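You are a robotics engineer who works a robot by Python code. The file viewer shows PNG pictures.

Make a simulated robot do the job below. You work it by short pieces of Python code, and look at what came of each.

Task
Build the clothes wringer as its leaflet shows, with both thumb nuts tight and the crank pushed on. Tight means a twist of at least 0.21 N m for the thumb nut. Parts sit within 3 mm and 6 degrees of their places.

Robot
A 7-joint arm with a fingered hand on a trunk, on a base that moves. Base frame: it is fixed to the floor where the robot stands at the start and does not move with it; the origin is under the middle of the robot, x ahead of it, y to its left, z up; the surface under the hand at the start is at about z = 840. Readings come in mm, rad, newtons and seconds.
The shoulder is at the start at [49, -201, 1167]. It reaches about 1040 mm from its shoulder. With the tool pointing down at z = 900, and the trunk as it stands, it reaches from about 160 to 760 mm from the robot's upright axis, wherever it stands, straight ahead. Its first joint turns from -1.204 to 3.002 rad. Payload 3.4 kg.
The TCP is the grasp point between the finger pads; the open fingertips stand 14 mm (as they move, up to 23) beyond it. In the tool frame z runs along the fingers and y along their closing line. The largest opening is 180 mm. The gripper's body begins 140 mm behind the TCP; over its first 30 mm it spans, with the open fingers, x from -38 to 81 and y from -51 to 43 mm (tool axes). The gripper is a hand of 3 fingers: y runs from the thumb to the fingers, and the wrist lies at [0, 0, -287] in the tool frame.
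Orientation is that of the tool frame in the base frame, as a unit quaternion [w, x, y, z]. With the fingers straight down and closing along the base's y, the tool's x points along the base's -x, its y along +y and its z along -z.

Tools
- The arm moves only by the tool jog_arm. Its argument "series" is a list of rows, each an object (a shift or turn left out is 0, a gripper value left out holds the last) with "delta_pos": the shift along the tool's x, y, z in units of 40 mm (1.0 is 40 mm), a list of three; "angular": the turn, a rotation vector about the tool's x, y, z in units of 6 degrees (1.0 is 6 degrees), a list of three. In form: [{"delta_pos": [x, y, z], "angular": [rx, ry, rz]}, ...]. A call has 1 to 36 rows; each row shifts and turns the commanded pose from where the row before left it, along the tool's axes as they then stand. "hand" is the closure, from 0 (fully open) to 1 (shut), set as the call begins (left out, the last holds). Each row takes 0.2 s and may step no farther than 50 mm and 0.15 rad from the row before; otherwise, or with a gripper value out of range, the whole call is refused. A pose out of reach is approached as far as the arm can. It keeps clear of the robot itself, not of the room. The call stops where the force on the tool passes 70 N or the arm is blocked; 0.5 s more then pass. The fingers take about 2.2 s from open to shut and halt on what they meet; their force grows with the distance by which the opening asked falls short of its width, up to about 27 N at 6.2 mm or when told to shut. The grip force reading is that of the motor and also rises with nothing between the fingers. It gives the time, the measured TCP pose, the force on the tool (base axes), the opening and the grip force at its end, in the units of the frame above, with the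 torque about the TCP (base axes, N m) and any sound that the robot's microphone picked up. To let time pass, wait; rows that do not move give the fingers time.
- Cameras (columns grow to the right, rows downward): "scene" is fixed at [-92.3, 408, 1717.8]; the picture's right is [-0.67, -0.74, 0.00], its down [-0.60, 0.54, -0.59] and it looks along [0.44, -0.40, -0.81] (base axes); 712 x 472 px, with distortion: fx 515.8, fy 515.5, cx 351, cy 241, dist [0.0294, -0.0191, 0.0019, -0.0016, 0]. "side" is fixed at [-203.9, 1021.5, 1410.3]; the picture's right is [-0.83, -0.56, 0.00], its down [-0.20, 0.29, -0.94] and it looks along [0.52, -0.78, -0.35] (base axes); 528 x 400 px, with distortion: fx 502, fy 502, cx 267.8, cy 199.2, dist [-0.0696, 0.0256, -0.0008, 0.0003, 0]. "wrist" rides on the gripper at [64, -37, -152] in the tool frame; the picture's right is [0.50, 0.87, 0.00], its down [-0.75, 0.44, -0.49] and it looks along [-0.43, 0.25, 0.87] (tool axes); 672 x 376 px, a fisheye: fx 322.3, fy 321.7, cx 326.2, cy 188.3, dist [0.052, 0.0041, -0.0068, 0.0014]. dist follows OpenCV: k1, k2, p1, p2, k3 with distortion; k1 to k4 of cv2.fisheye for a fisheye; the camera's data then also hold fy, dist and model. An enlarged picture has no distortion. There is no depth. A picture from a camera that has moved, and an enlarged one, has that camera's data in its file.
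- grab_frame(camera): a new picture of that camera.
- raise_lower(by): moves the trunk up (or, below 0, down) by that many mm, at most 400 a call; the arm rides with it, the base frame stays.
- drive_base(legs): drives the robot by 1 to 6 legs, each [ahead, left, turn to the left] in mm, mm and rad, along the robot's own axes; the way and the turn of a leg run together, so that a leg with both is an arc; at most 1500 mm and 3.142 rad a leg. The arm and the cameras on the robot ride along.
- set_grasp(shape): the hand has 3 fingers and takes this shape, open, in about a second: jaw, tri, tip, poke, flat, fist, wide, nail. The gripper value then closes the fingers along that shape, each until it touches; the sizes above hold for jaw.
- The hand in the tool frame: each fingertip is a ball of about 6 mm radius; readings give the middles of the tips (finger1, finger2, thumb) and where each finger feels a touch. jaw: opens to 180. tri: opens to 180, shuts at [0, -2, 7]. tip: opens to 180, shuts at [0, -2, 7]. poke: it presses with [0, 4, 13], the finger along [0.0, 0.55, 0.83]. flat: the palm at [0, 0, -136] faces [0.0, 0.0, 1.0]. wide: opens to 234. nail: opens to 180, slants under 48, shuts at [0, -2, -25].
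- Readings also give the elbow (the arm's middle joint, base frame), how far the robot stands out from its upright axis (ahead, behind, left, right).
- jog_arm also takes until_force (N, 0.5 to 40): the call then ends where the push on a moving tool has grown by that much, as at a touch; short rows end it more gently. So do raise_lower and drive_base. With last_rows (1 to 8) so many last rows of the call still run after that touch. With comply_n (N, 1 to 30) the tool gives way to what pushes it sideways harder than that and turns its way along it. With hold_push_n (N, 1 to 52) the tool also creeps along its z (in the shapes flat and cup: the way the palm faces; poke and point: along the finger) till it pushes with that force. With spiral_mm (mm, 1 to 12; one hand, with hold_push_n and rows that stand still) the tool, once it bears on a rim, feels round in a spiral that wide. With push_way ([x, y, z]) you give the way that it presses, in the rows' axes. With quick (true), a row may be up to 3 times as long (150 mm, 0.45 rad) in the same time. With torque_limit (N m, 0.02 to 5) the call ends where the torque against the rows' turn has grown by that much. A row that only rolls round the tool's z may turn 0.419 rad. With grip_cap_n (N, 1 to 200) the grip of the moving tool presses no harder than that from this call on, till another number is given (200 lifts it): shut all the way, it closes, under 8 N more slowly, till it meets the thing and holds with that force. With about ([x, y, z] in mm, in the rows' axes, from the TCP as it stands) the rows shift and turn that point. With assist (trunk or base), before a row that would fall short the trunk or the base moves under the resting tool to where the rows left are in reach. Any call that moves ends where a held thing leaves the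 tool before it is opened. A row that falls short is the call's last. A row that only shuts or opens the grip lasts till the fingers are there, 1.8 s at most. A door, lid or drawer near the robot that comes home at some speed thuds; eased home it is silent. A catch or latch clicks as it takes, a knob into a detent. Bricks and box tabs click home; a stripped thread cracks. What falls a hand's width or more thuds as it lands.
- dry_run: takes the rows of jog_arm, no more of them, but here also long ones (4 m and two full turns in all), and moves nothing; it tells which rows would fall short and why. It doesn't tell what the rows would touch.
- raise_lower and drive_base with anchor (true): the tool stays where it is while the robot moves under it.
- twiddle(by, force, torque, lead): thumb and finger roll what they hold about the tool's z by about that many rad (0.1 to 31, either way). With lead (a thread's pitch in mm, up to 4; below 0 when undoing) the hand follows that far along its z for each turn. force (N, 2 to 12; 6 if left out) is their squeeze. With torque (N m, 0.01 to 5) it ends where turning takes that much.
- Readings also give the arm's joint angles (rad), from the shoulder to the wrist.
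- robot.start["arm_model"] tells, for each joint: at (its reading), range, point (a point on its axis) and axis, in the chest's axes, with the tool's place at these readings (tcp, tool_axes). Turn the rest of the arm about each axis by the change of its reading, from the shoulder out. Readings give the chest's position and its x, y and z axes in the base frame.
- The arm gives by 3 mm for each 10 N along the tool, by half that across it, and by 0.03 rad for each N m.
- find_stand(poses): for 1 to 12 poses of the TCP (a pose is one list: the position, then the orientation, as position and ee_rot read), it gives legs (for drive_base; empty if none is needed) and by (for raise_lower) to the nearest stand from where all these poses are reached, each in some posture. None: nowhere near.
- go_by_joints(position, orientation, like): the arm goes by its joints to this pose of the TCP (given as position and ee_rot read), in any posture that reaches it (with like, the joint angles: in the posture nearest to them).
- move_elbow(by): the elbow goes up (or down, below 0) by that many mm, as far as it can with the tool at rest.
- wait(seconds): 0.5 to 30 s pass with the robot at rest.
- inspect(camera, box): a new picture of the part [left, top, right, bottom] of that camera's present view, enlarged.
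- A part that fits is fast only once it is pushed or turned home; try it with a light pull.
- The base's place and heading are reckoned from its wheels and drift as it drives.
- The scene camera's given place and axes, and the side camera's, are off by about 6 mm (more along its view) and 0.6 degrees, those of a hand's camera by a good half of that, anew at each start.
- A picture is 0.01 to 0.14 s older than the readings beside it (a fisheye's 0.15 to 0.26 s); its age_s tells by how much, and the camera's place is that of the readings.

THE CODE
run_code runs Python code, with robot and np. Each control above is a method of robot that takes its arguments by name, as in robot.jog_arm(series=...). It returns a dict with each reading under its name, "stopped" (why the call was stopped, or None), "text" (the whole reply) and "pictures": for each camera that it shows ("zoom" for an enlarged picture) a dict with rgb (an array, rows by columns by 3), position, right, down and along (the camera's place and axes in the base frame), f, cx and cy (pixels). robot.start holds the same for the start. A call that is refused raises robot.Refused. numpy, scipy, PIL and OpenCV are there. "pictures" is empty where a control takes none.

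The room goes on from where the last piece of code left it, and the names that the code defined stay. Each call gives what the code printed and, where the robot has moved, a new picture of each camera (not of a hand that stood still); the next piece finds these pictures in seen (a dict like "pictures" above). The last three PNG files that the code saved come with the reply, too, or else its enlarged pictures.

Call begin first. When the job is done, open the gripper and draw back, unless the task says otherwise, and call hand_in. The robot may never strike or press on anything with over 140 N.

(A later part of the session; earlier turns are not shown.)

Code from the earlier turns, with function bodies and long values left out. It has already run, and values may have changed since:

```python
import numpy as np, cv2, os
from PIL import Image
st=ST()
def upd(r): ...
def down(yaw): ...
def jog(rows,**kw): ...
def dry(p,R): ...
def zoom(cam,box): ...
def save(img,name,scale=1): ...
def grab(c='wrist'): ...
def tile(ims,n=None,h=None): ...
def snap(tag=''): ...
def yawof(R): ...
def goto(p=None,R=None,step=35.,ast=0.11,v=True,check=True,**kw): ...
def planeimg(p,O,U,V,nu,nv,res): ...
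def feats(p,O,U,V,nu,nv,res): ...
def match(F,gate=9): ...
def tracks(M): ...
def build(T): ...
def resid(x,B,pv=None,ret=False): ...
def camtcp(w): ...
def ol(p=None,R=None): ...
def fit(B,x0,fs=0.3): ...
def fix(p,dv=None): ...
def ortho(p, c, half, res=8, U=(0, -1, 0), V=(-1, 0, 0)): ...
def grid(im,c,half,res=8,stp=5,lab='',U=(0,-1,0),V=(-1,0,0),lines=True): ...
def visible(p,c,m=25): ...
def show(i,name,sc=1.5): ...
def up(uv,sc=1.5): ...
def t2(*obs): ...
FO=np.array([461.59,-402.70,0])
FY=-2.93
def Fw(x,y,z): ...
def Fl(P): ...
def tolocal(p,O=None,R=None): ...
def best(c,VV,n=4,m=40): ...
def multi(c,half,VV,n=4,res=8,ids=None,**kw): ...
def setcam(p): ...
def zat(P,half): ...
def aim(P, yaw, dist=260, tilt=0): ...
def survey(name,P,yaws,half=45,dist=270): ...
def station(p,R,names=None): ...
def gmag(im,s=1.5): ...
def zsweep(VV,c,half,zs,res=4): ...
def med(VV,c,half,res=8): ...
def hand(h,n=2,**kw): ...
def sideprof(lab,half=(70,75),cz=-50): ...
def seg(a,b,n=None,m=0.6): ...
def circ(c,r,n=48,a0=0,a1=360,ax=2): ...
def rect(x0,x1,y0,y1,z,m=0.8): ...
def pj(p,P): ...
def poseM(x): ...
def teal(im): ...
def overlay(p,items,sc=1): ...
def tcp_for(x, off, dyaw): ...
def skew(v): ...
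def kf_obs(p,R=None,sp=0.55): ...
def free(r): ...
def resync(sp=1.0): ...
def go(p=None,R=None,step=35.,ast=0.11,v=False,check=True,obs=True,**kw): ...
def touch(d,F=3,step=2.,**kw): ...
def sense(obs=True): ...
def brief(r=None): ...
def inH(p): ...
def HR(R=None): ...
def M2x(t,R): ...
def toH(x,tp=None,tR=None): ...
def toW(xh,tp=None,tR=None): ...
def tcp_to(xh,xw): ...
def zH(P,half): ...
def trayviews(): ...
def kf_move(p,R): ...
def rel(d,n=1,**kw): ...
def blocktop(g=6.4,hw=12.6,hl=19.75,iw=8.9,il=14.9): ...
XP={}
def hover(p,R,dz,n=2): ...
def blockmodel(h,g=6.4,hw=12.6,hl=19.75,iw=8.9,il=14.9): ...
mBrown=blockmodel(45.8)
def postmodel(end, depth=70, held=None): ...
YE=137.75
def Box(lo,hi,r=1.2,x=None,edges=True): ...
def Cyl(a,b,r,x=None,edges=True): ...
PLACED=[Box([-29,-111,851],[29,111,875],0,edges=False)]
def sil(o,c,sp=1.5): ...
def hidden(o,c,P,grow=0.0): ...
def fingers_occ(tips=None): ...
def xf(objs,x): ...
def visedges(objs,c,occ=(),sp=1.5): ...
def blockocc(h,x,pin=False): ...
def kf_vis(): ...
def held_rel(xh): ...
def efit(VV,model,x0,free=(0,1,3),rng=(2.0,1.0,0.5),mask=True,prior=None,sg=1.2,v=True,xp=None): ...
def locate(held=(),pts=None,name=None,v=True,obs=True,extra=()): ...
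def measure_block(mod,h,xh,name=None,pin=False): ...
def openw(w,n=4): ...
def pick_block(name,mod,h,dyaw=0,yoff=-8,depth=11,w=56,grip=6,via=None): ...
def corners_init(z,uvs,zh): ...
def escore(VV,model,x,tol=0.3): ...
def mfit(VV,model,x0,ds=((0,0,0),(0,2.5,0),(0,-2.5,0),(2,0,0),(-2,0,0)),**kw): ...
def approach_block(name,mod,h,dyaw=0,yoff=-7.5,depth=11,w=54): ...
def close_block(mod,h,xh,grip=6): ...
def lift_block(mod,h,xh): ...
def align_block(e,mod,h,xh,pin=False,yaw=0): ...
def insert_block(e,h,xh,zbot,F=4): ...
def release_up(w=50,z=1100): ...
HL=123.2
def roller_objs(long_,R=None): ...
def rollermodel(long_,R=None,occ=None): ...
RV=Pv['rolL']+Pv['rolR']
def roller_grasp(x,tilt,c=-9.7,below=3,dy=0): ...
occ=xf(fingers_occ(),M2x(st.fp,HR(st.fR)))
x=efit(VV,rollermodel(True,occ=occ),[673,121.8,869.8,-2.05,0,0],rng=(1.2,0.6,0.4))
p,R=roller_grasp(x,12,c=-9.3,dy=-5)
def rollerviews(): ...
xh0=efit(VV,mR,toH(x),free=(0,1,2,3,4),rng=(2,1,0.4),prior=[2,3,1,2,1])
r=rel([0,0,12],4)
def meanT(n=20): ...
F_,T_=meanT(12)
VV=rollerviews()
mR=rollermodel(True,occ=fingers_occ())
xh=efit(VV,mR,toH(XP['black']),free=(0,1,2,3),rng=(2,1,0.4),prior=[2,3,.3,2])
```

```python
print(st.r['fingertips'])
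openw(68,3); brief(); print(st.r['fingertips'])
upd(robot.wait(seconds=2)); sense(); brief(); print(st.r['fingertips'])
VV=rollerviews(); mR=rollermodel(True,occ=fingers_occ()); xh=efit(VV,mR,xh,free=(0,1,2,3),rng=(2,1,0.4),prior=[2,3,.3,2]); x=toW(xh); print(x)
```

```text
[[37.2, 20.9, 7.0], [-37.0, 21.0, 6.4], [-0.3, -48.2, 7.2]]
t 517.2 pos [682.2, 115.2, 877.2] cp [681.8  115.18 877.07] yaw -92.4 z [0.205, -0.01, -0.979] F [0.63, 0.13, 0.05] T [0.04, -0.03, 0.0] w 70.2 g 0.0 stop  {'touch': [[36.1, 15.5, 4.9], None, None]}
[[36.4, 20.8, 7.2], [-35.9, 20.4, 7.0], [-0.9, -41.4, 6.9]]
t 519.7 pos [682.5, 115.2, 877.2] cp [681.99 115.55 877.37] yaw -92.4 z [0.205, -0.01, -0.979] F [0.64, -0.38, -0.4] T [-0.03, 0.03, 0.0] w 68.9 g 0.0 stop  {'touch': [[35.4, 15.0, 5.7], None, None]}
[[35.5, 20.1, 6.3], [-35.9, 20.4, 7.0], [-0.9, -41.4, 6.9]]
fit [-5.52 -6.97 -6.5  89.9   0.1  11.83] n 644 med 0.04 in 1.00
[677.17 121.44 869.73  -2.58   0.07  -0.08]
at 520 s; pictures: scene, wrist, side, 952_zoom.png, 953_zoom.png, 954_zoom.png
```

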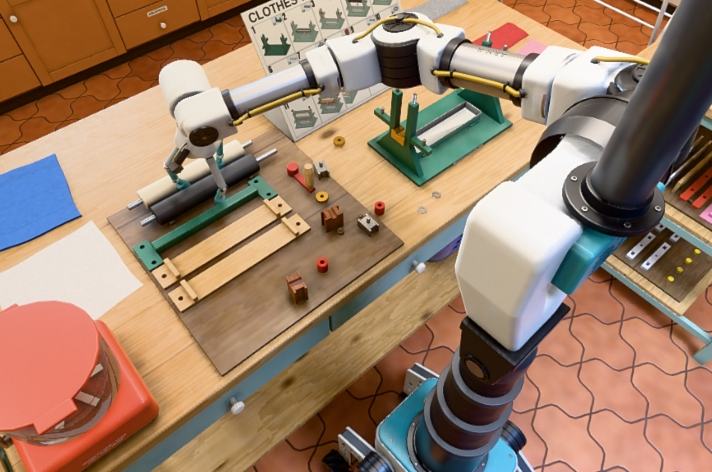

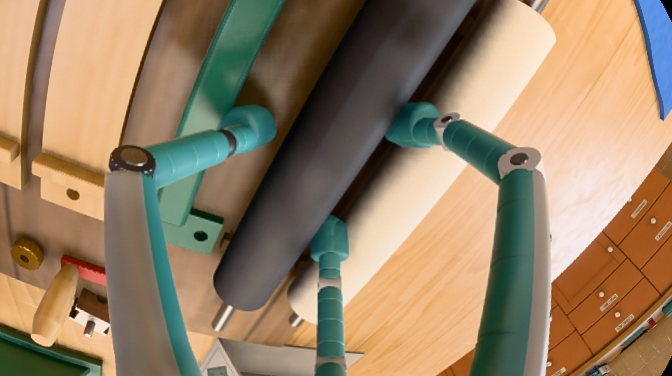

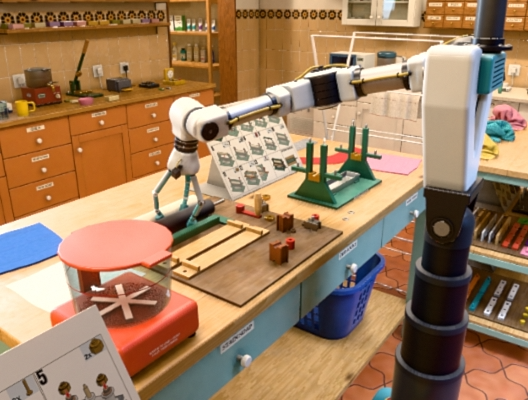

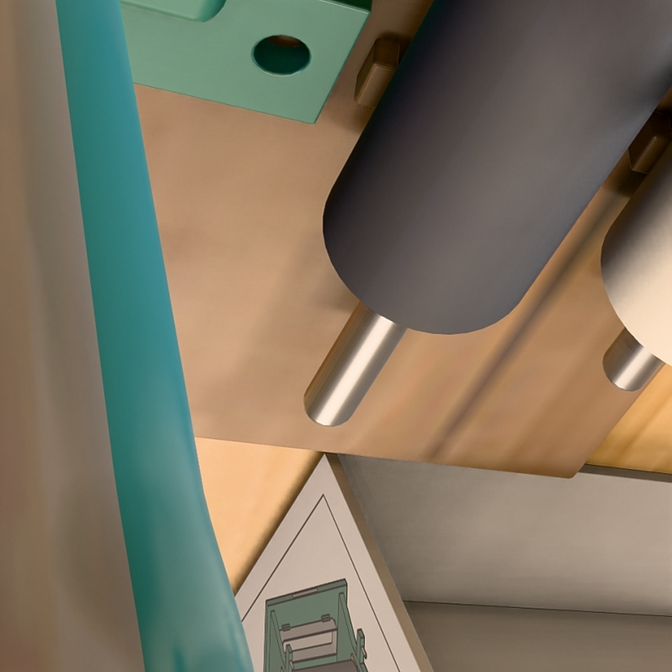

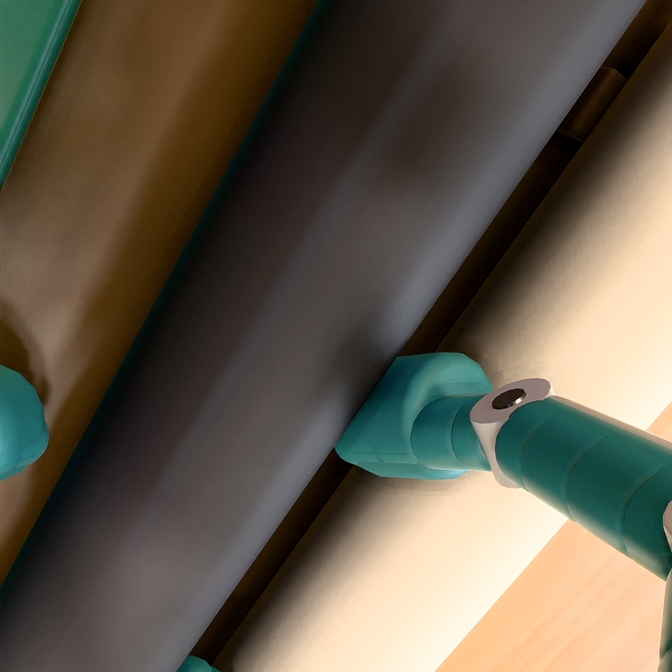

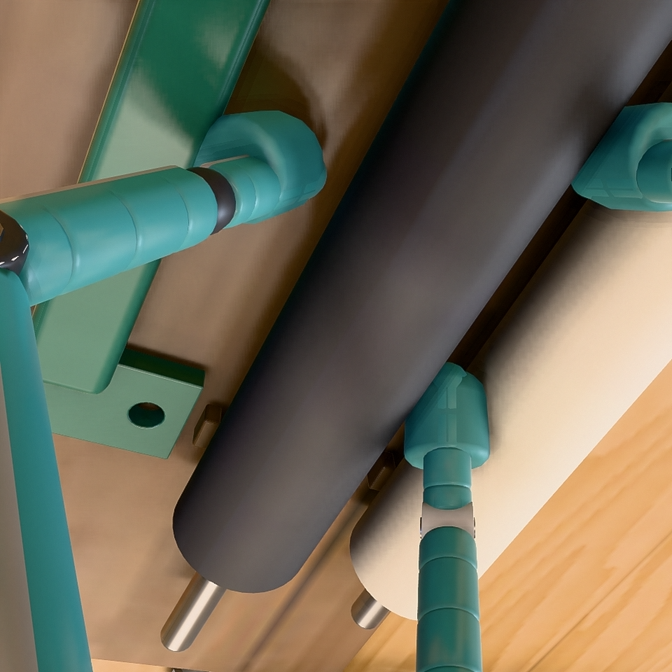

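```python
rel(HR()@[0,0.8,0]); rel(HR()@[-5.7,0,0],3); r=touch(HR()@[0,0.2,-4.8],5,1.5); brief()
sense(obs=False); VV=rollerviews(); mR=rollermodel(True,occ=fingers_occ()); xh=efit(VV,mR,toH(x),free=(0,1,2,3),rng=(2,1,0.4),prior=[2,3,.3,2])
if abs(xh[0])>0.7:
    rel(HR()@[xh[0],0,0]); xh[0]=0
hand(1,8,grip_cap_n=10); sense(obs=False); brief(); print(st.r['fingertips'])
r=rel([0,0,12],4); upd(robot.wait(seconds=2)); sense(obs=False); brief(); print(st.r['fingertips'])
VV=rollerviews(); mR=rollermodel(True,occ=fingers_occ()); xh=mfit(VV,mR,xh,ds=((0,0,0),(2.5,0,0),(-2.5,0,0)),free=(0,1,2,3,4),rng=(2,1,0.4),prior=[2,3,1,2,2]); print(toW(xh))
save(tile([overlay(q,[(mR,xh)]) for q in VV],3,620),'a1.png')
```

```text
t 522.2 pos [684.0, 121.8, 871.4] cp [684.19 121.17 872.88] yaw -92.4 z [0.205, -0.01, -0.979] F [-0.6, -0.4, -0.4] T [0.0, 0.04, 0.0] w 69.2 g 0.0 stop  {}
fit [ 0.93 -7.14 -0.84 89.84  0.05 11.79] n 561 med 0.02 in 1.00
t 526.3 pos [686.2, 118.8, 871.5] cp [684.15 120.23 872.88] yaw -92.5 z [0.205, -0.01, -0.979] F [4.41, 0.03, 0.29] T [0.01, -0.03, -0.01] w 41.0 g 0.0 stop  {'touch': [[19.0, 9.2, 6.1], [-19.6, 8.2, 6.3], [-0.3, -32.1, 7.3]]}
[[18.6, 13.1, 8.7], [-17.9, 12.5, 8.8], [-0.1, -37.0, 8.7]]
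t 530.2 pos [684.4, 120.5, 881.1] cp [684.15 120.23 884.88] yaw -92.4 z [0.208, -0.01, -0.978] F [-0.15, 0.23, -6.55] T [-0.03, -0.13, 0.05] w 36.8 g 9.9 stop  {'touch': [None, None, [0.0, -41.0, 5.0]]}
[[5.0, 5.2, 6.8], [-3.9, 4.7, 8.6], [0.2, -44.3, 6.9]]
mfit [ 0.07 -7.59 -0.97 90.63  1.25 11.79] score 1.8 in 0.93
[677.03 119.89 878.1   -1.54   1.02  -0.25]
at 530 s; pictures: scene, wrist, side, a1.png
```

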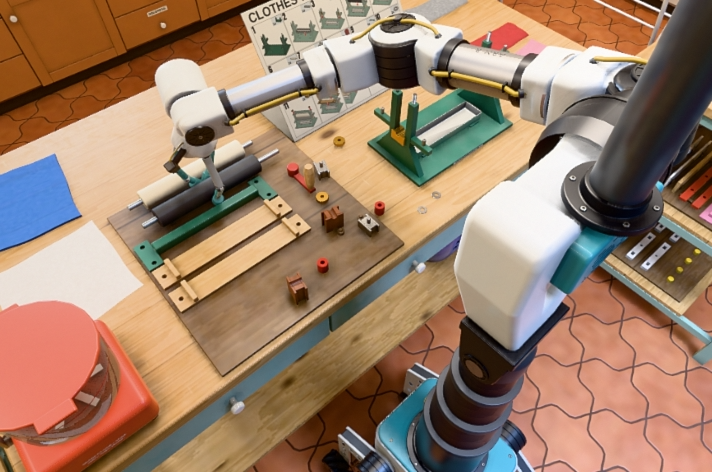

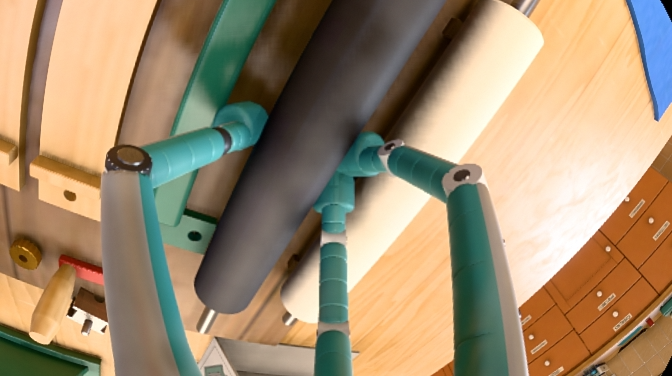

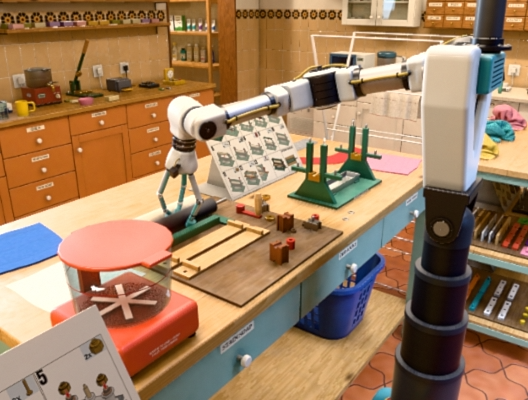

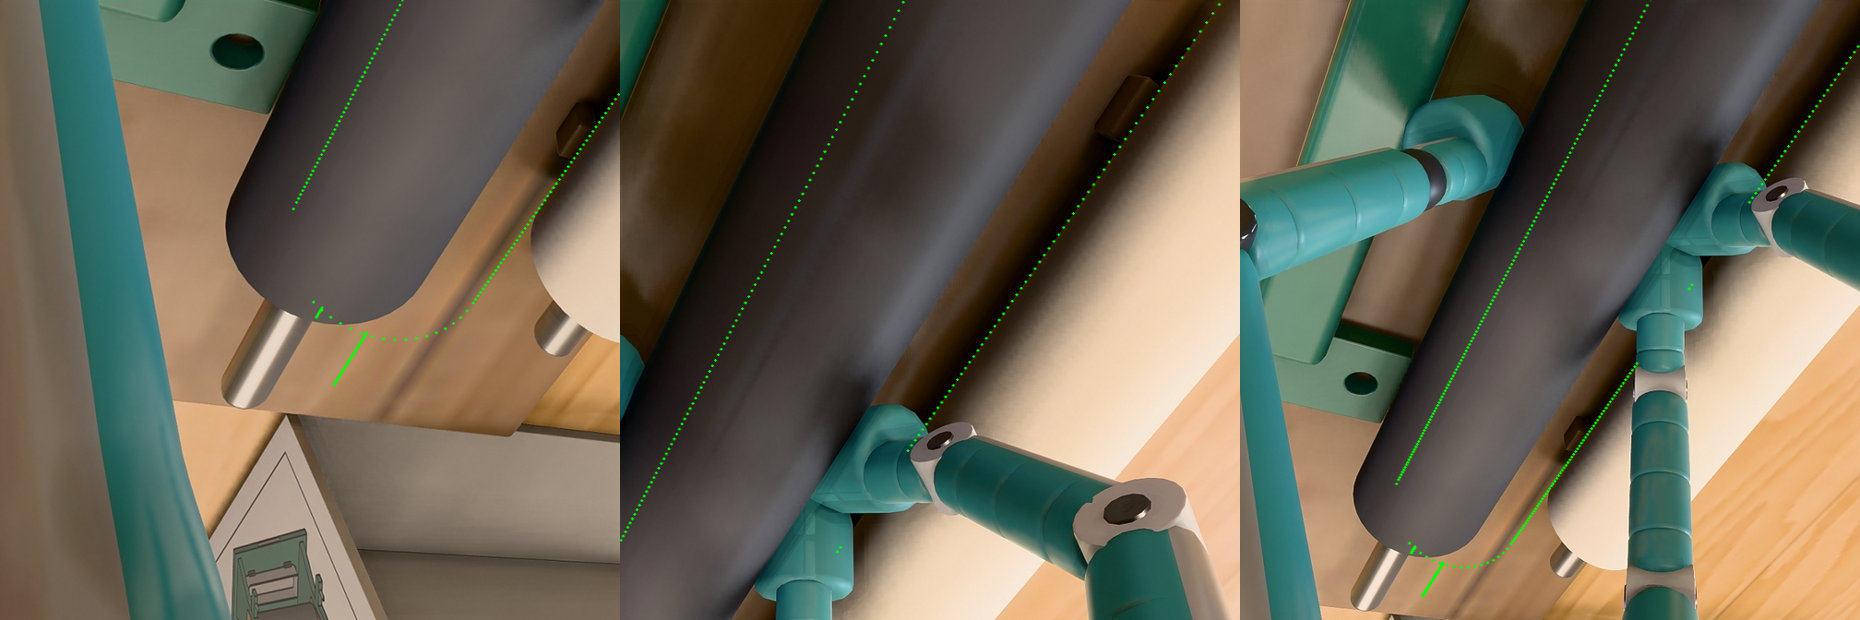

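```python
hand(1,4,grip_cap_n=16); upd(robot.wait(seconds=1)); sense(obs=False); brief(); print(st.r['fingertips'])
def rollerviews(): return [inH(zH([135,-19,-4],55)),inH(zH([-60,-19,-4],50)),inH(zH([30,-19,-4],70))]
VV=rollerviews(); mR=rollermodel(True,occ=fingers_occ()); xh=mfit(VV,mR,[0,-19,-1.5,90,0,11.8],ds=((0,0,0),(2.5,0,0),(-2.5,0,0),(0,0,1.5),(0,0,-1.5)),free=(0,1,2,3,4),rng=(2,1,0.4),prior=[2,3,2,2,2]); print(toW(xh))
save(tile([overlay(q,[(mR,xh)]) for q in VV],3,620),'a1.png')
```

```text
t 532.6 pos [684.4, 120.5, 881.1] cp [684.15 120.23 884.88] yaw -92.4 z [0.208, -0.01, -0.978] F [-0.11, 0.37, -6.52] T [0.0, -0.14, 0.0] w 36.4 g 15.9 stop  {'touch': [None, None, [0.3, -41.2, 4.7]]}
[[5.0, 5.2, 6.8], [-2.8, 5.5, 7.1], [0.0, -43.2, 7.3]]
mfit [ -0.76 -19.4   -0.56  90.61  -0.02  11.8 ] score 4.2 in 1.00
[665.44 121.21 876.03  -1.83  -0.21  -0.24]
at 533 s; pictures: scene, wrist, side, a1.png
```

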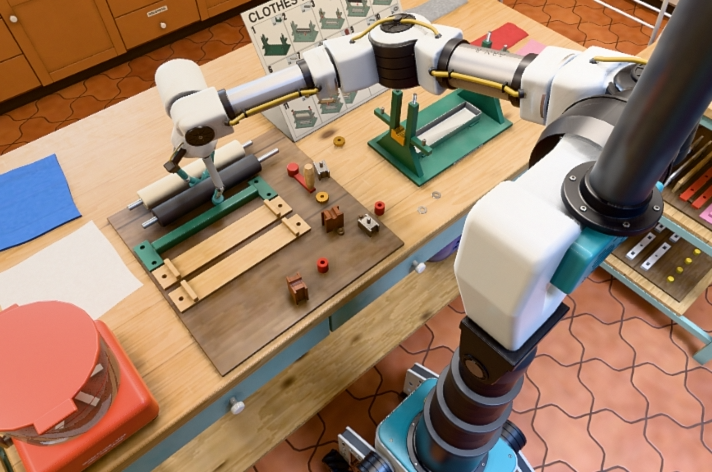

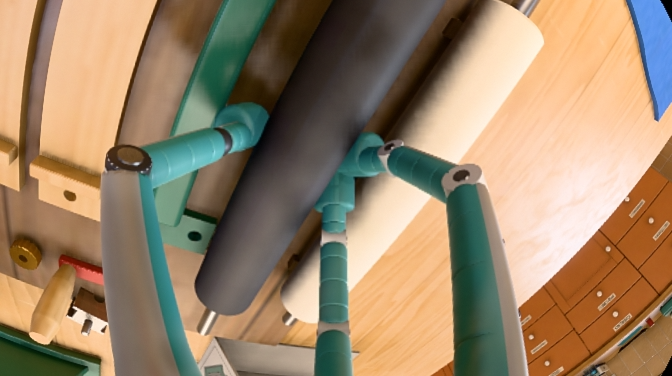

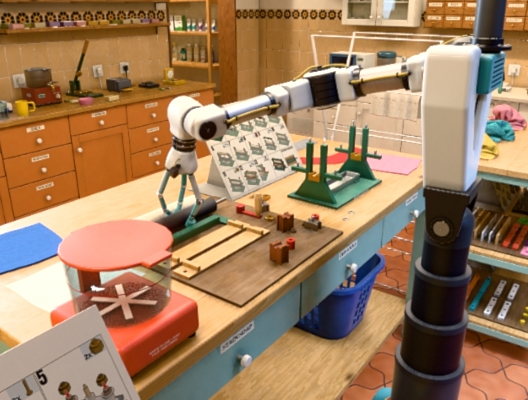

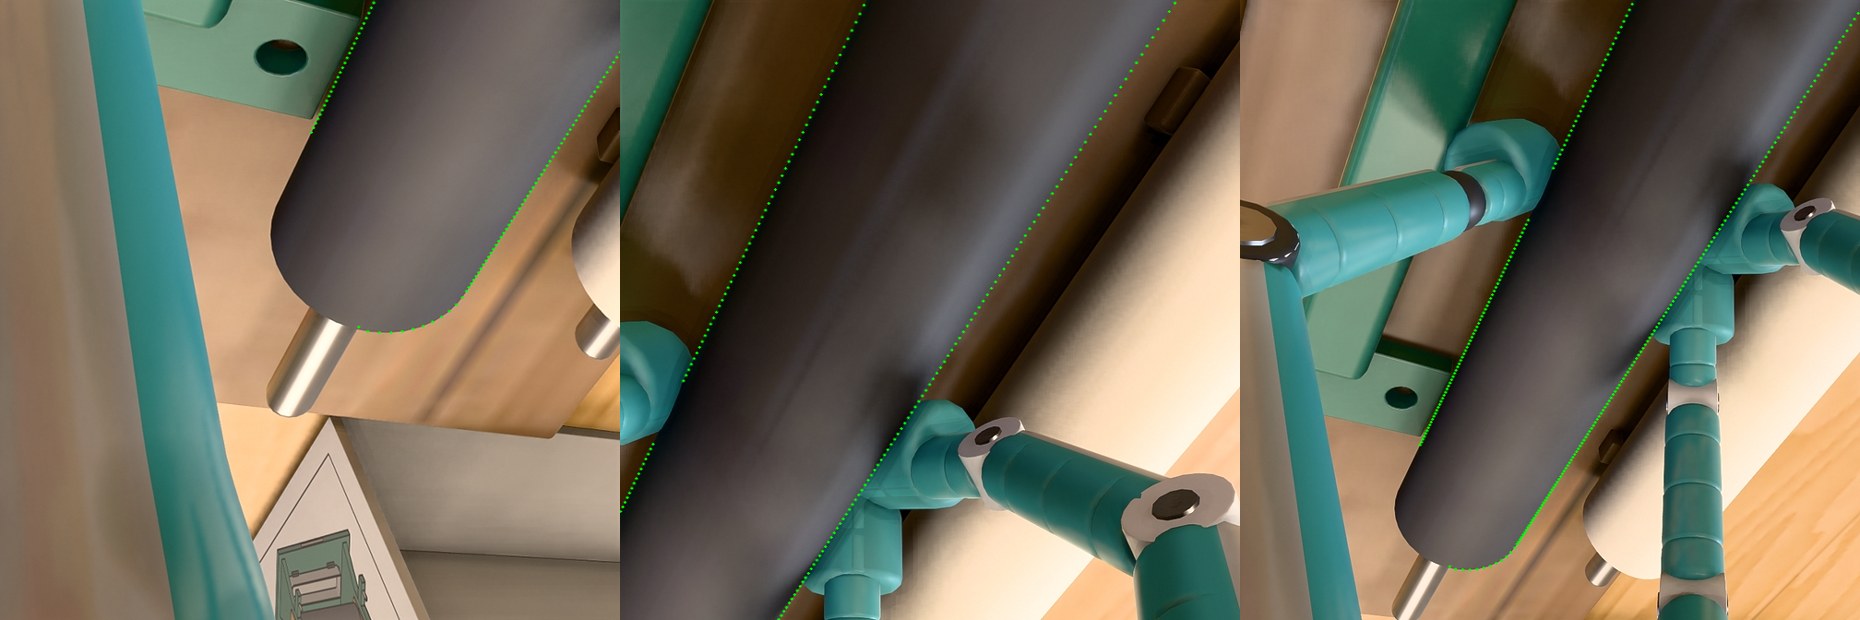

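```python
st.load=np.array([0,0,-6.55]); st.P[:3,:3]+=np.eye(3)*6
def measure_roller(xh,long_,name='a1.png'):
    sense(); VV=rollerviews(); mR=rollermodel(long_,occ=fingers_occ()[4:8]+fingers_occ()[0:2]+fingers_occ()[8:10])
    xh=efit(VV,mR,xh,free=(0,1,2,3,4),rng=(2,1,0.4),prior=[2,3,2,2,2]); print('world',toW(xh))
    if name: save(tile([overlay(q,[(mR,xh)]) for q in VV],3,620),name)
    return xh
go(st.cp+[0,0,30],step=5); xh=measure_roller(xh,True); brief()
go([600,120,950],down(-92.4),step=10,ast=0.03); xh=measure_roller(xh,True); brief(); print(st.r['fingertips'])
```

```text
fit [ -0.74 -19.39  -0.61  90.63  -0.29  11.8 ] n 682 med 0.03 in 1.00
world [665.98 119.89 909.14  -1.9   -0.4   -0.23]
t 534.7 pos [685.3, 117.3, 913.7] cp [684.71 118.53 913.8 ] yaw -92.4 z [0.208, -0.01, -0.978] F [-0.22, -0.01, -7.02] T [0.0, -0.13, 0.0] w 36.4 g 15.8 stop  {'touch': [None, None, [-0.5, -41.2, 3.8]]}
fit [ -0.65 -19.19  -0.22  90.53  -0.35  11.8 ] n 682 med 0.02 in 1.00
world [578.95 122.29 949.01  -1.93  -0.4   11.89]
t 537.9 pos [598.3, 120.4, 949.9] cp [598.52 120.72 949.55] yaw -92.4 z [-0.0, -0.003, -1.0] F [0.06, 0.2, -6.96] T [0.01, -0.15, 0.01] w 36.0 g 15.9 stop  {'touch': [None, None, [0.3, -41.1, 4.3]]}
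[[3.6, 5.4, 6.8], [-3.3, 3.4, 6.5], [0.0, -43.2, 7.3]]
at 538 s; pictures: scene, wrist, side, a1.png
```

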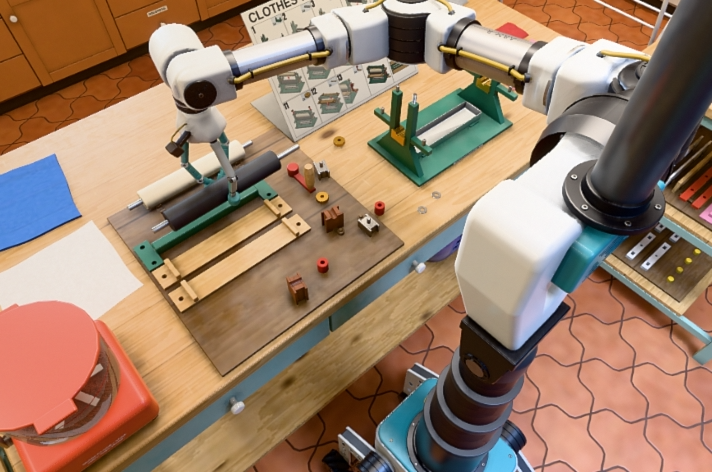

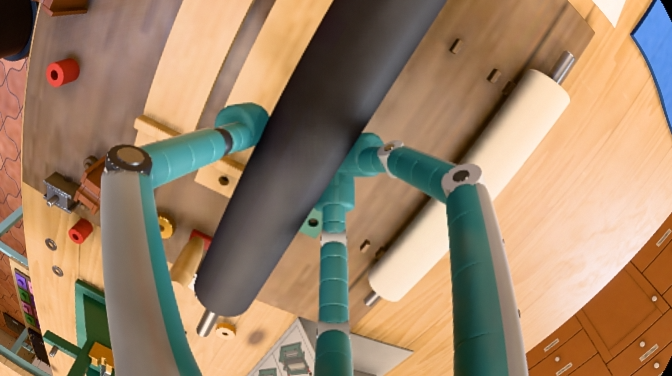

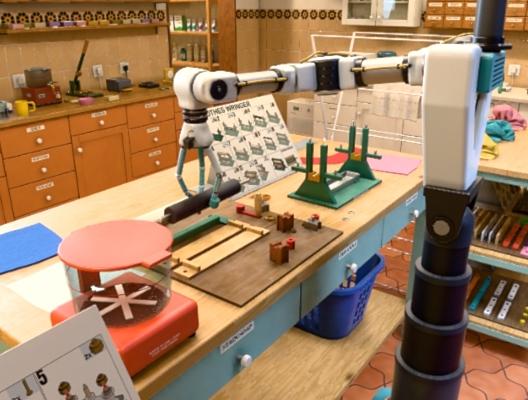

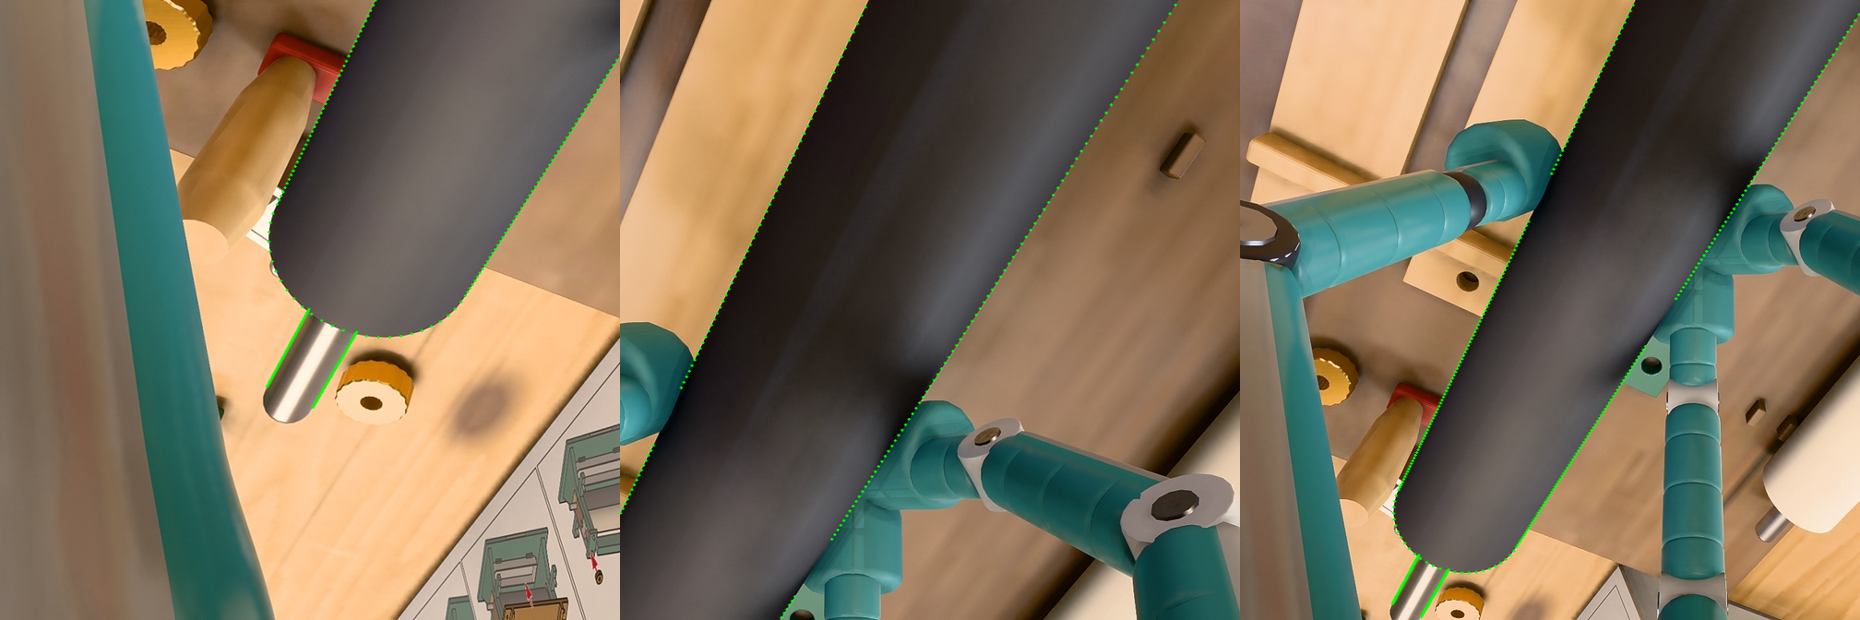

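```python
def roller_target(xh,z,dy=0):
    t,R=poseM(xh); tg=np.r_[Fw(0,dy,z),FY,0,xh[5]]; return tcp_to(xh,tg)
p,R=roller_target(xh,937.5); print(p,yawof(R),R[:,2])
go([520,120,1100],step=18); go([p[0],p[1],1100],R,step=18); go([p[0],p[1],1080],R,step=10)
def roller_rel(xh,long_,name=None):
    xh=measure_roller(xh,long_,None)
    locate(xf(roller_objs(long_),xh),pts=[(Fw(0,-YE,990),70),(Fw(0,0,900),170)],name=None)
    t,R_=poseM(toW(xh)); print('left',Fl(t+R_@[0,HL,0]),'right',Fl(t+R_@[0,-HL,0]))
    if name: save(tile([overlay(q,[st.mo,(rollermodel(long_),xh)]) for q in st.VV],2,800),name)
    return xh
xh=roller_rel(xh,True); p,R=roller_target(xh,937.5)
go([p[0],p[1],1075],R,obs=False); r=touch([0,0,p[2]+32-st.cp[2]],4,5); brief()
xh=roller_rel(xh,True,'a1.png')
```

```text
[ 480.7  -404.51  937.72] -93.46055805486401 [ 0.    0.01 -1.  ]
fit [ -0.32 -19.43   2.26  90.71   0.07  11.8 ] n 672 med 0.05 in 0.88
world [ 460.85 -403.32 1083.92   -2.44    0.32   11.72]
fit [ 0.19  0.02  0.17 -0.06  0.04 -0.  ] n 610 med 0.13 in 0.70
left [  -1.91  122.7  1084.25] right [   0.46 -123.68 1082.87]
t 554.6 pos [480.2, -404.8, 965.4] cp [ 480.96 -404.26  967.24] yaw -93.9 z [-0.001, -0.001, -1.0] F [0.7, -0.5, -6.3] T [-0.04, -0.14, 0.01] w 35.4 g 16.0 stop  {'touch': [None, None, [0.2, -39.6, 2.8]]}
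fit [ -0.86 -18.83   0.77  90.47  -1.42  11.8 ] n 672 med 0.04 in 0.99
world [ 461.91 -402.72  966.82   -3.44   -1.52   11.86]
fit [ 0.63  0.58  0.21 -0.05  0.   -0.02] n 524 med 0.09 in 0.72
left [  0.74 123.77 963.74] right [  -1.23 -122.53  970.22]
at 555 s; pictures: scene, wrist, side, a1.png
```

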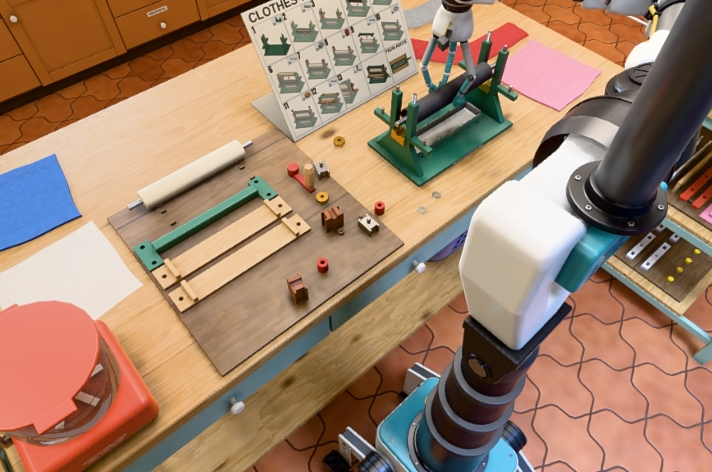

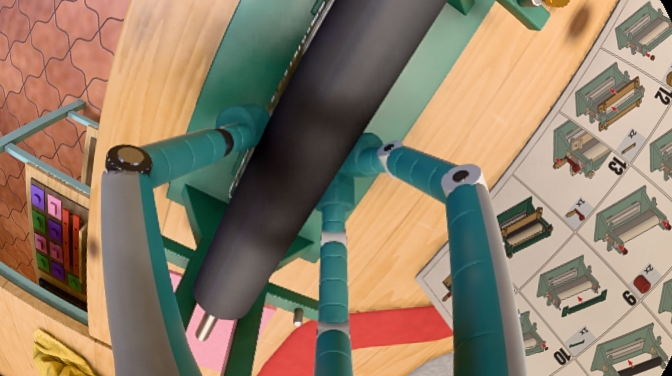

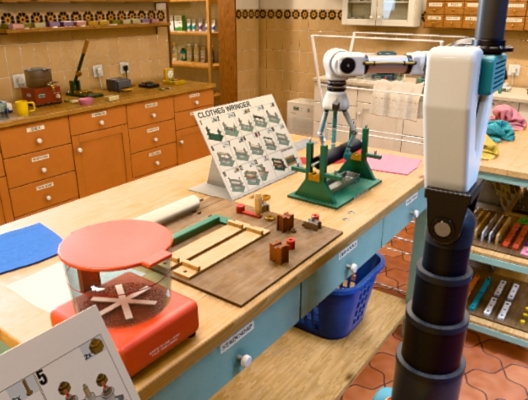

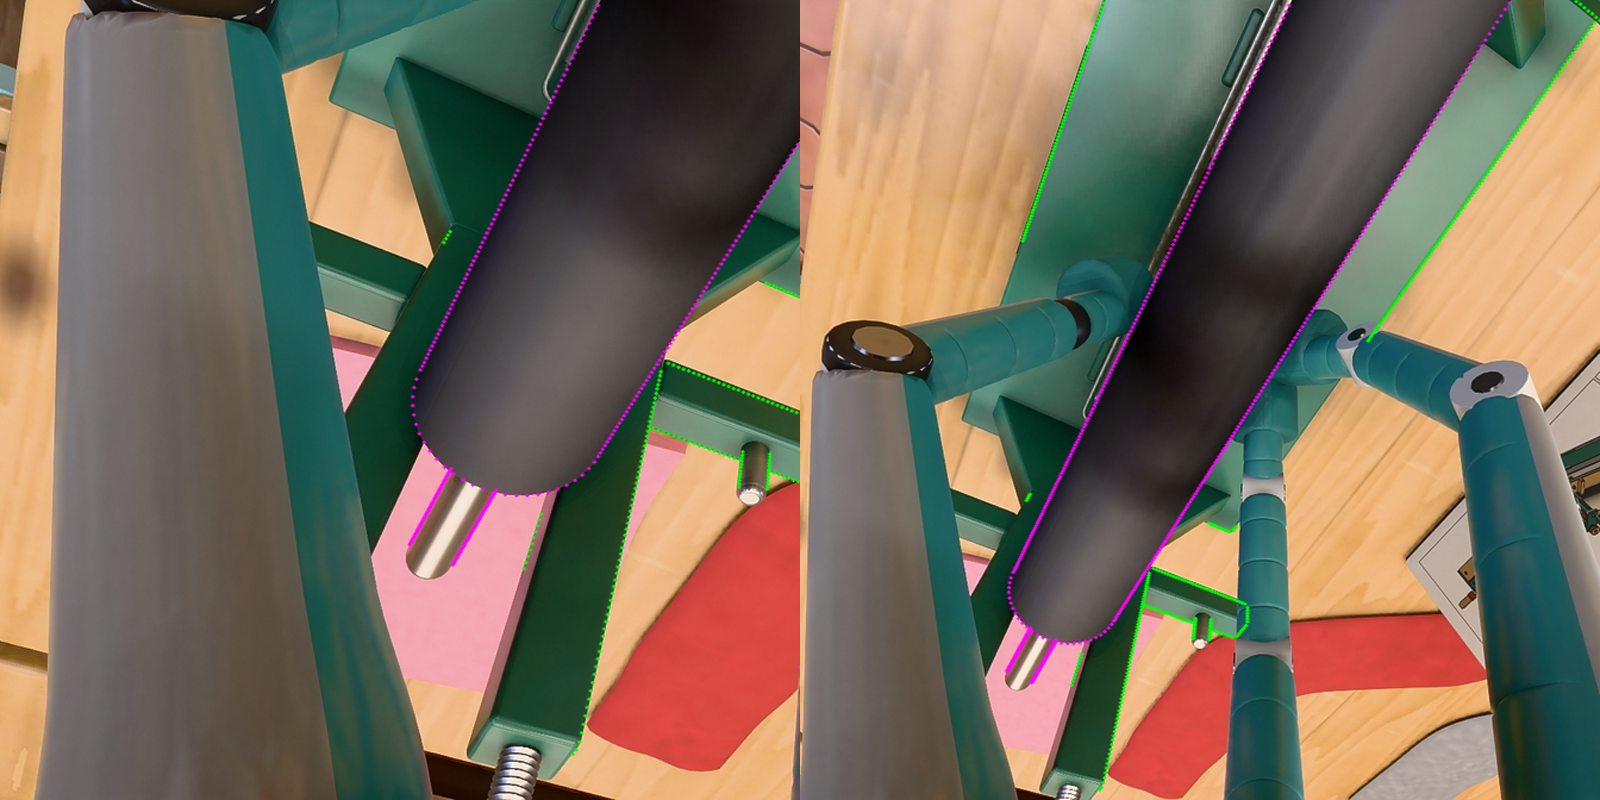

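```python
p,R=roller_target(xh,937.5,dy=-0.3)
go(p+[0,0,28],R,obs=False); xh=roller_rel(xh,True)
p,R=roller_target(xh,937.5,dy=-0.3); go(p+[0,0,26],R,obs=False)
r=touch([0,0,-18],3,2); brief()
if not r['stopped']:
    xh=roller_rel(xh,True); r=touch([0,0,-14],5,1.0); brief()
sense(obs=False); brief()
save(tile([zoom('scene',[375,100,435,160])['rgb'],zoom('scene',[455,50,515,110])['rgb'],zoom('side',[290,145,345,200])['rgb']],3,600),'b1.png')
```

```text
fit [ -0.98 -18.85   0.78  90.46  -1.97  11.8 ] n 671 med 0.03 in 1.00
world [ 462.62 -403.66  965.44   -3.02   -0.56   11.72]
fit [-0.4   0.7   0.18 -0.01 -0.04  0.01] n 510 med 0.09 in 0.74
left [  0.56 121.9  963.98] right [   0.19 -124.49  966.41]
t 559.3 pos [480.9, -405.2, 944.2] cp [ 480.33 -405.06  944.68] yaw -93.6 z [-0.002, 0.031, -1.0] F [-0.2, 0.6, -6.2] T [-0.01, -0.14, -0.01] w 35.4 g 16.9 stop  {'touch': [None, None, [-0.7, -39.7, 3.3]]}
fit [ -1.   -18.84   0.86  90.44  -1.45  11.8 ] n 675 med 0.04 in 1.00
world [ 461.93 -402.65  945.2    -3.11    0.31   11.99]
fit [-0.8   0.63  0.14 -0.03 -0.03  0.03] n 475 med 0.08 in 0.80
left [  0.   122.47 945.76] right [  -0.63 -123.93  944.58]
t 563.2 pos [481.1, -404.9, 934.6] cp [ 480.01 -405.5   934.6 ] yaw -93.6 z [-0.0, 0.033, -0.999] F [0.4, 0.5, -4.8] T [0.0, -0.08, -0.02] w 35.1 g 15.4 stop stopped in row 14: the force on the tool changed by as much  {'touch': [None, None, [-0.4, -39.2, 3.0]]}
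t 563.7 pos [481.0, -404.9, 934.6] cp [ 480.01 -405.5   934.6 ] yaw -93.6 z [-0.0, 0.033, -0.999] F [0.03, -0.31, -4.32] T [-0.02, -0.09, 0.03] w 35.1 g 16.0 stop  {'touch': [None, None, [0.2, -39.6, 2.9]]}
at 564 s; pictures: scene, wrist, side
```

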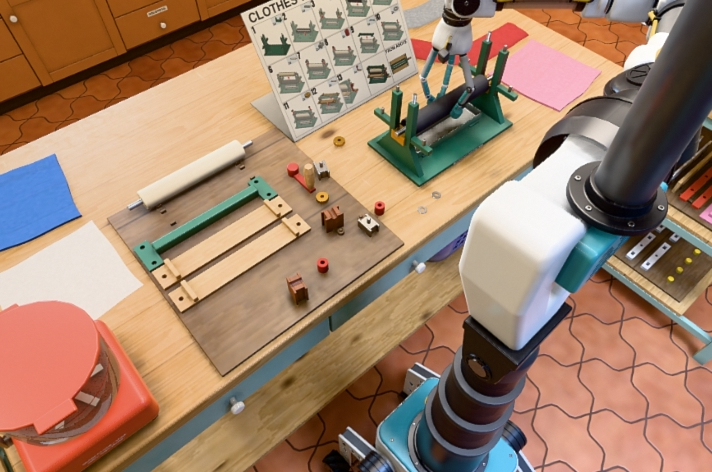

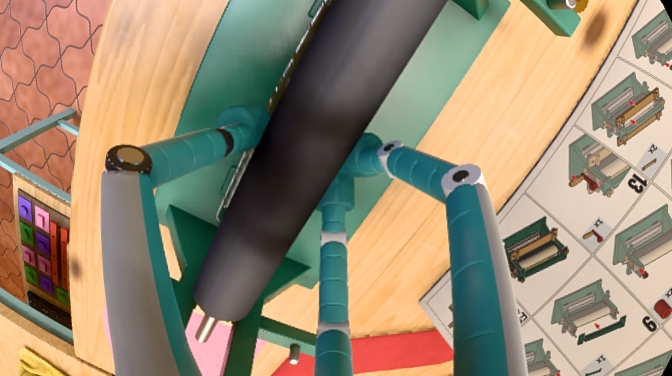

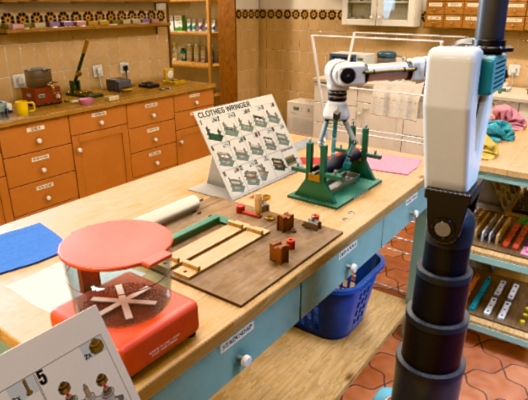

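View /workdir/runs/start0/b1.png

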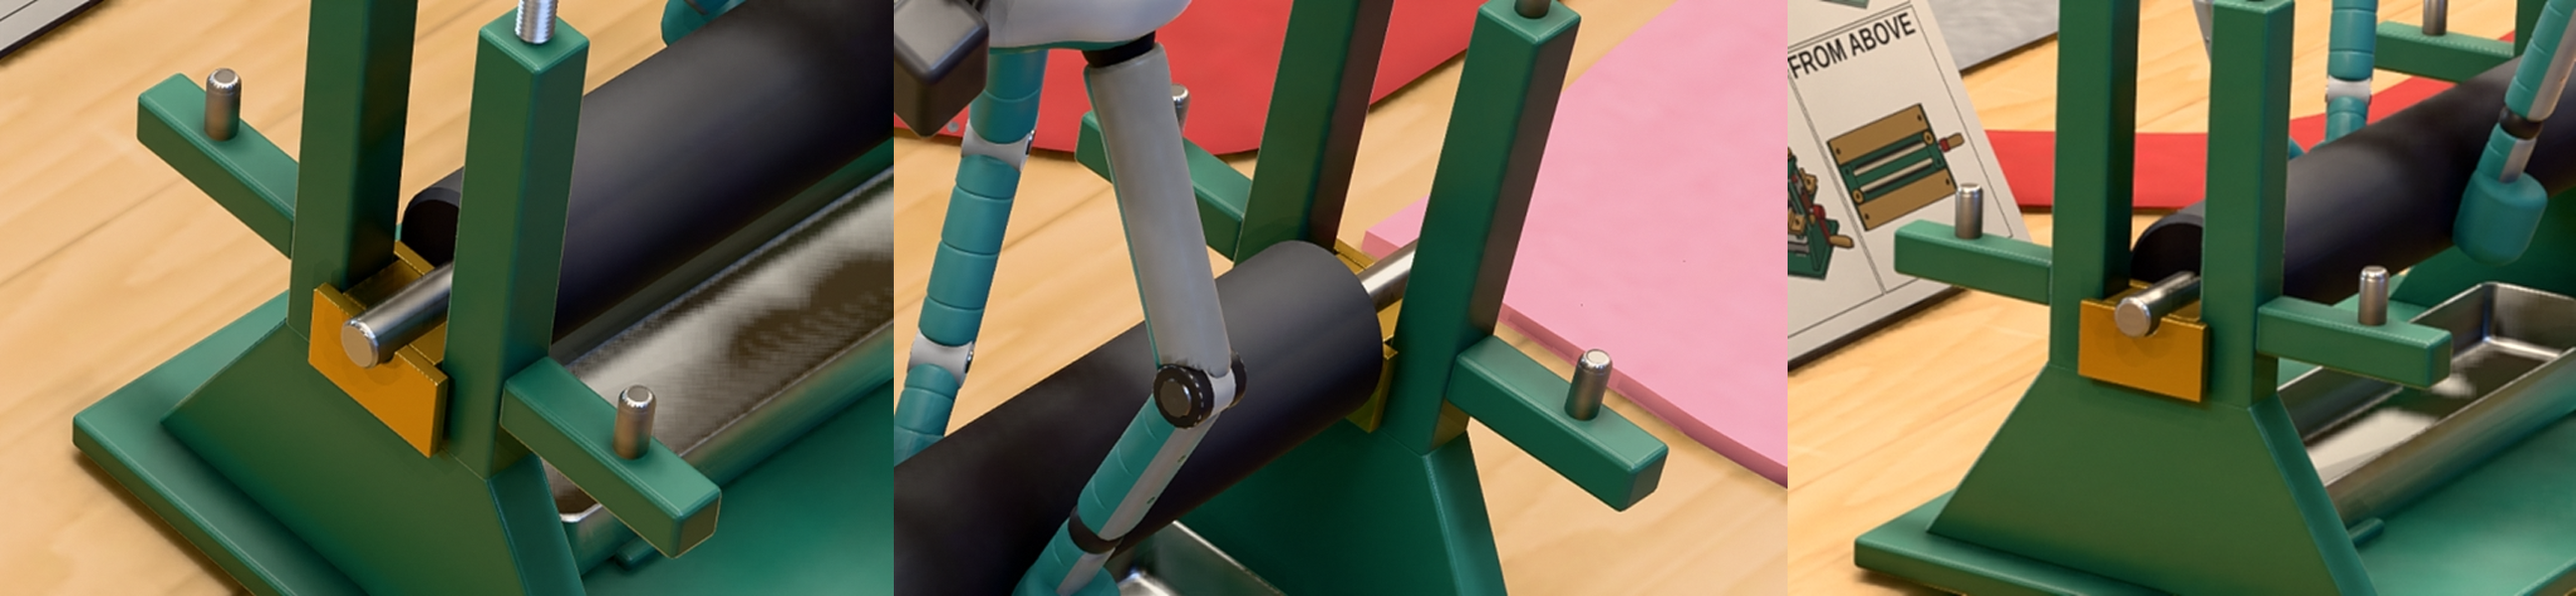

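```python
def save(img,name,scale=1):
    scale=min(scale,1900/img.shape[1],1900/img.shape[0])
    if scale!=1: img=cv2.resize(img,None,fx=scale,fy=scale,interpolation=cv2.INTER_CUBIC if scale>1 else cv2.INTER_AREA)
    Image.fromarray(np.ascontiguousarray(img)).save(name)
rel([0,0,-1.2],2); brief(); openw(96,6); st.load=np.zeros(3); brief(); print(st.r['fingertips'])
r=touch([0,0,40],5,5); assert not r['stopped']; st.P[:3,:3]+=np.eye(3)*4; go([st.cp[0],st.cp[1],1100],down(-60))
PLACED+=xf([dict(o,e=False) for o in roller_objs(True)],np.r_[Fw(0,0,937.5)-FO,0,0,0]*np.array([0,0,1,0,0,0]))
PLACED+=[Box([-20,e*YE-12.8,915],[20,e*YE+12.8,938.5],0,edges=False) for e in(1,-1)]
sense(); VV=[zat(Fw(0,s_*125,940),50) for s_ in(-1,1)]
go([470,-380,1100],down(20)); sense(); VV+=[zat(Fw(0,s_*125,940),50) for s_ in(-1,1)]
mR=rollermodel(True); x=efit(VV,mR,np.r_[Fw(0,0,937.5),FY,0,0],free=(0,1,2,3,4),rng=(1.5,.8,.4)); print(Fl(x[:3]))
save(tile([overlay(q,[(mR,x)]) for q in VV],4,470),'b1.png')
go([430,0,1080],down(-10))
xh=approach_block('brown1',mBrown,45.8,depth=13,yoff=-6.8); brief()
save(overlay(inH(zH([0,-7,-15],40)),[(mBrown,xh)]),'a1.png')
```

```text
t 564.3 pos [481.0, -404.9, 934.5] cp [ 480.01 -405.5   933.4 ] yaw -93.6 z [-0.0, 0.033, -0.999] F [0.6, -0.3, -2.9] T [-0.02, -0.05, 0.01] w 35.1 g 15.8 stop  {'touch': [None, None, [0.4, -40.9, 3.1]]}
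t 566.9 pos [480.9, -403.8, 931.4] cp [ 480.01 -405.5   933.4 ] yaw -93.6 z [-0.003, 0.033, -0.999] F [0.09, 0.02, -0.5] T [0.02, 0.0, 0.03] w 97.4 g 0.0 stop  {}
[[46.3, 27.2, 7.1], [-47.8, 28.1, 7.9], [-0.5, -54.7, 6.5]]
fit [ 461.14 -402.1   937.99   -2.91    0.29    0.  ] n 607 med 0.24 in 0.50
[ -0.48   0.58 937.99]
mfit [346.33 135.03 893.36 -14.64   0.     0.  ] score 9.7 in 0.95
mfit [ 1.15 -8.05  5.53  0.21  0.    0.  ] score 9.8 in 0.98
mfit [ 0.42 -6.59  5.49 -0.43  0.    0.  ] score 9.5 in 0.96
mfit [-0.01 -6.11  5.36  0.09  0.    0.  ] score 9.9 in 1.00
t 589.8 pos [349.2, 141.4, 887.8] cp [349.52 140.36 887.36] yaw -14.7 z [0.002, 0.002, -1.0] F [0.15, -0.17, 0.11] T [0.01, -0.02, 0.0] w 54.8 g 0.1 stop  {}
at 590 s; pictures: scene, wrist, side, b1.png, a1.png
```

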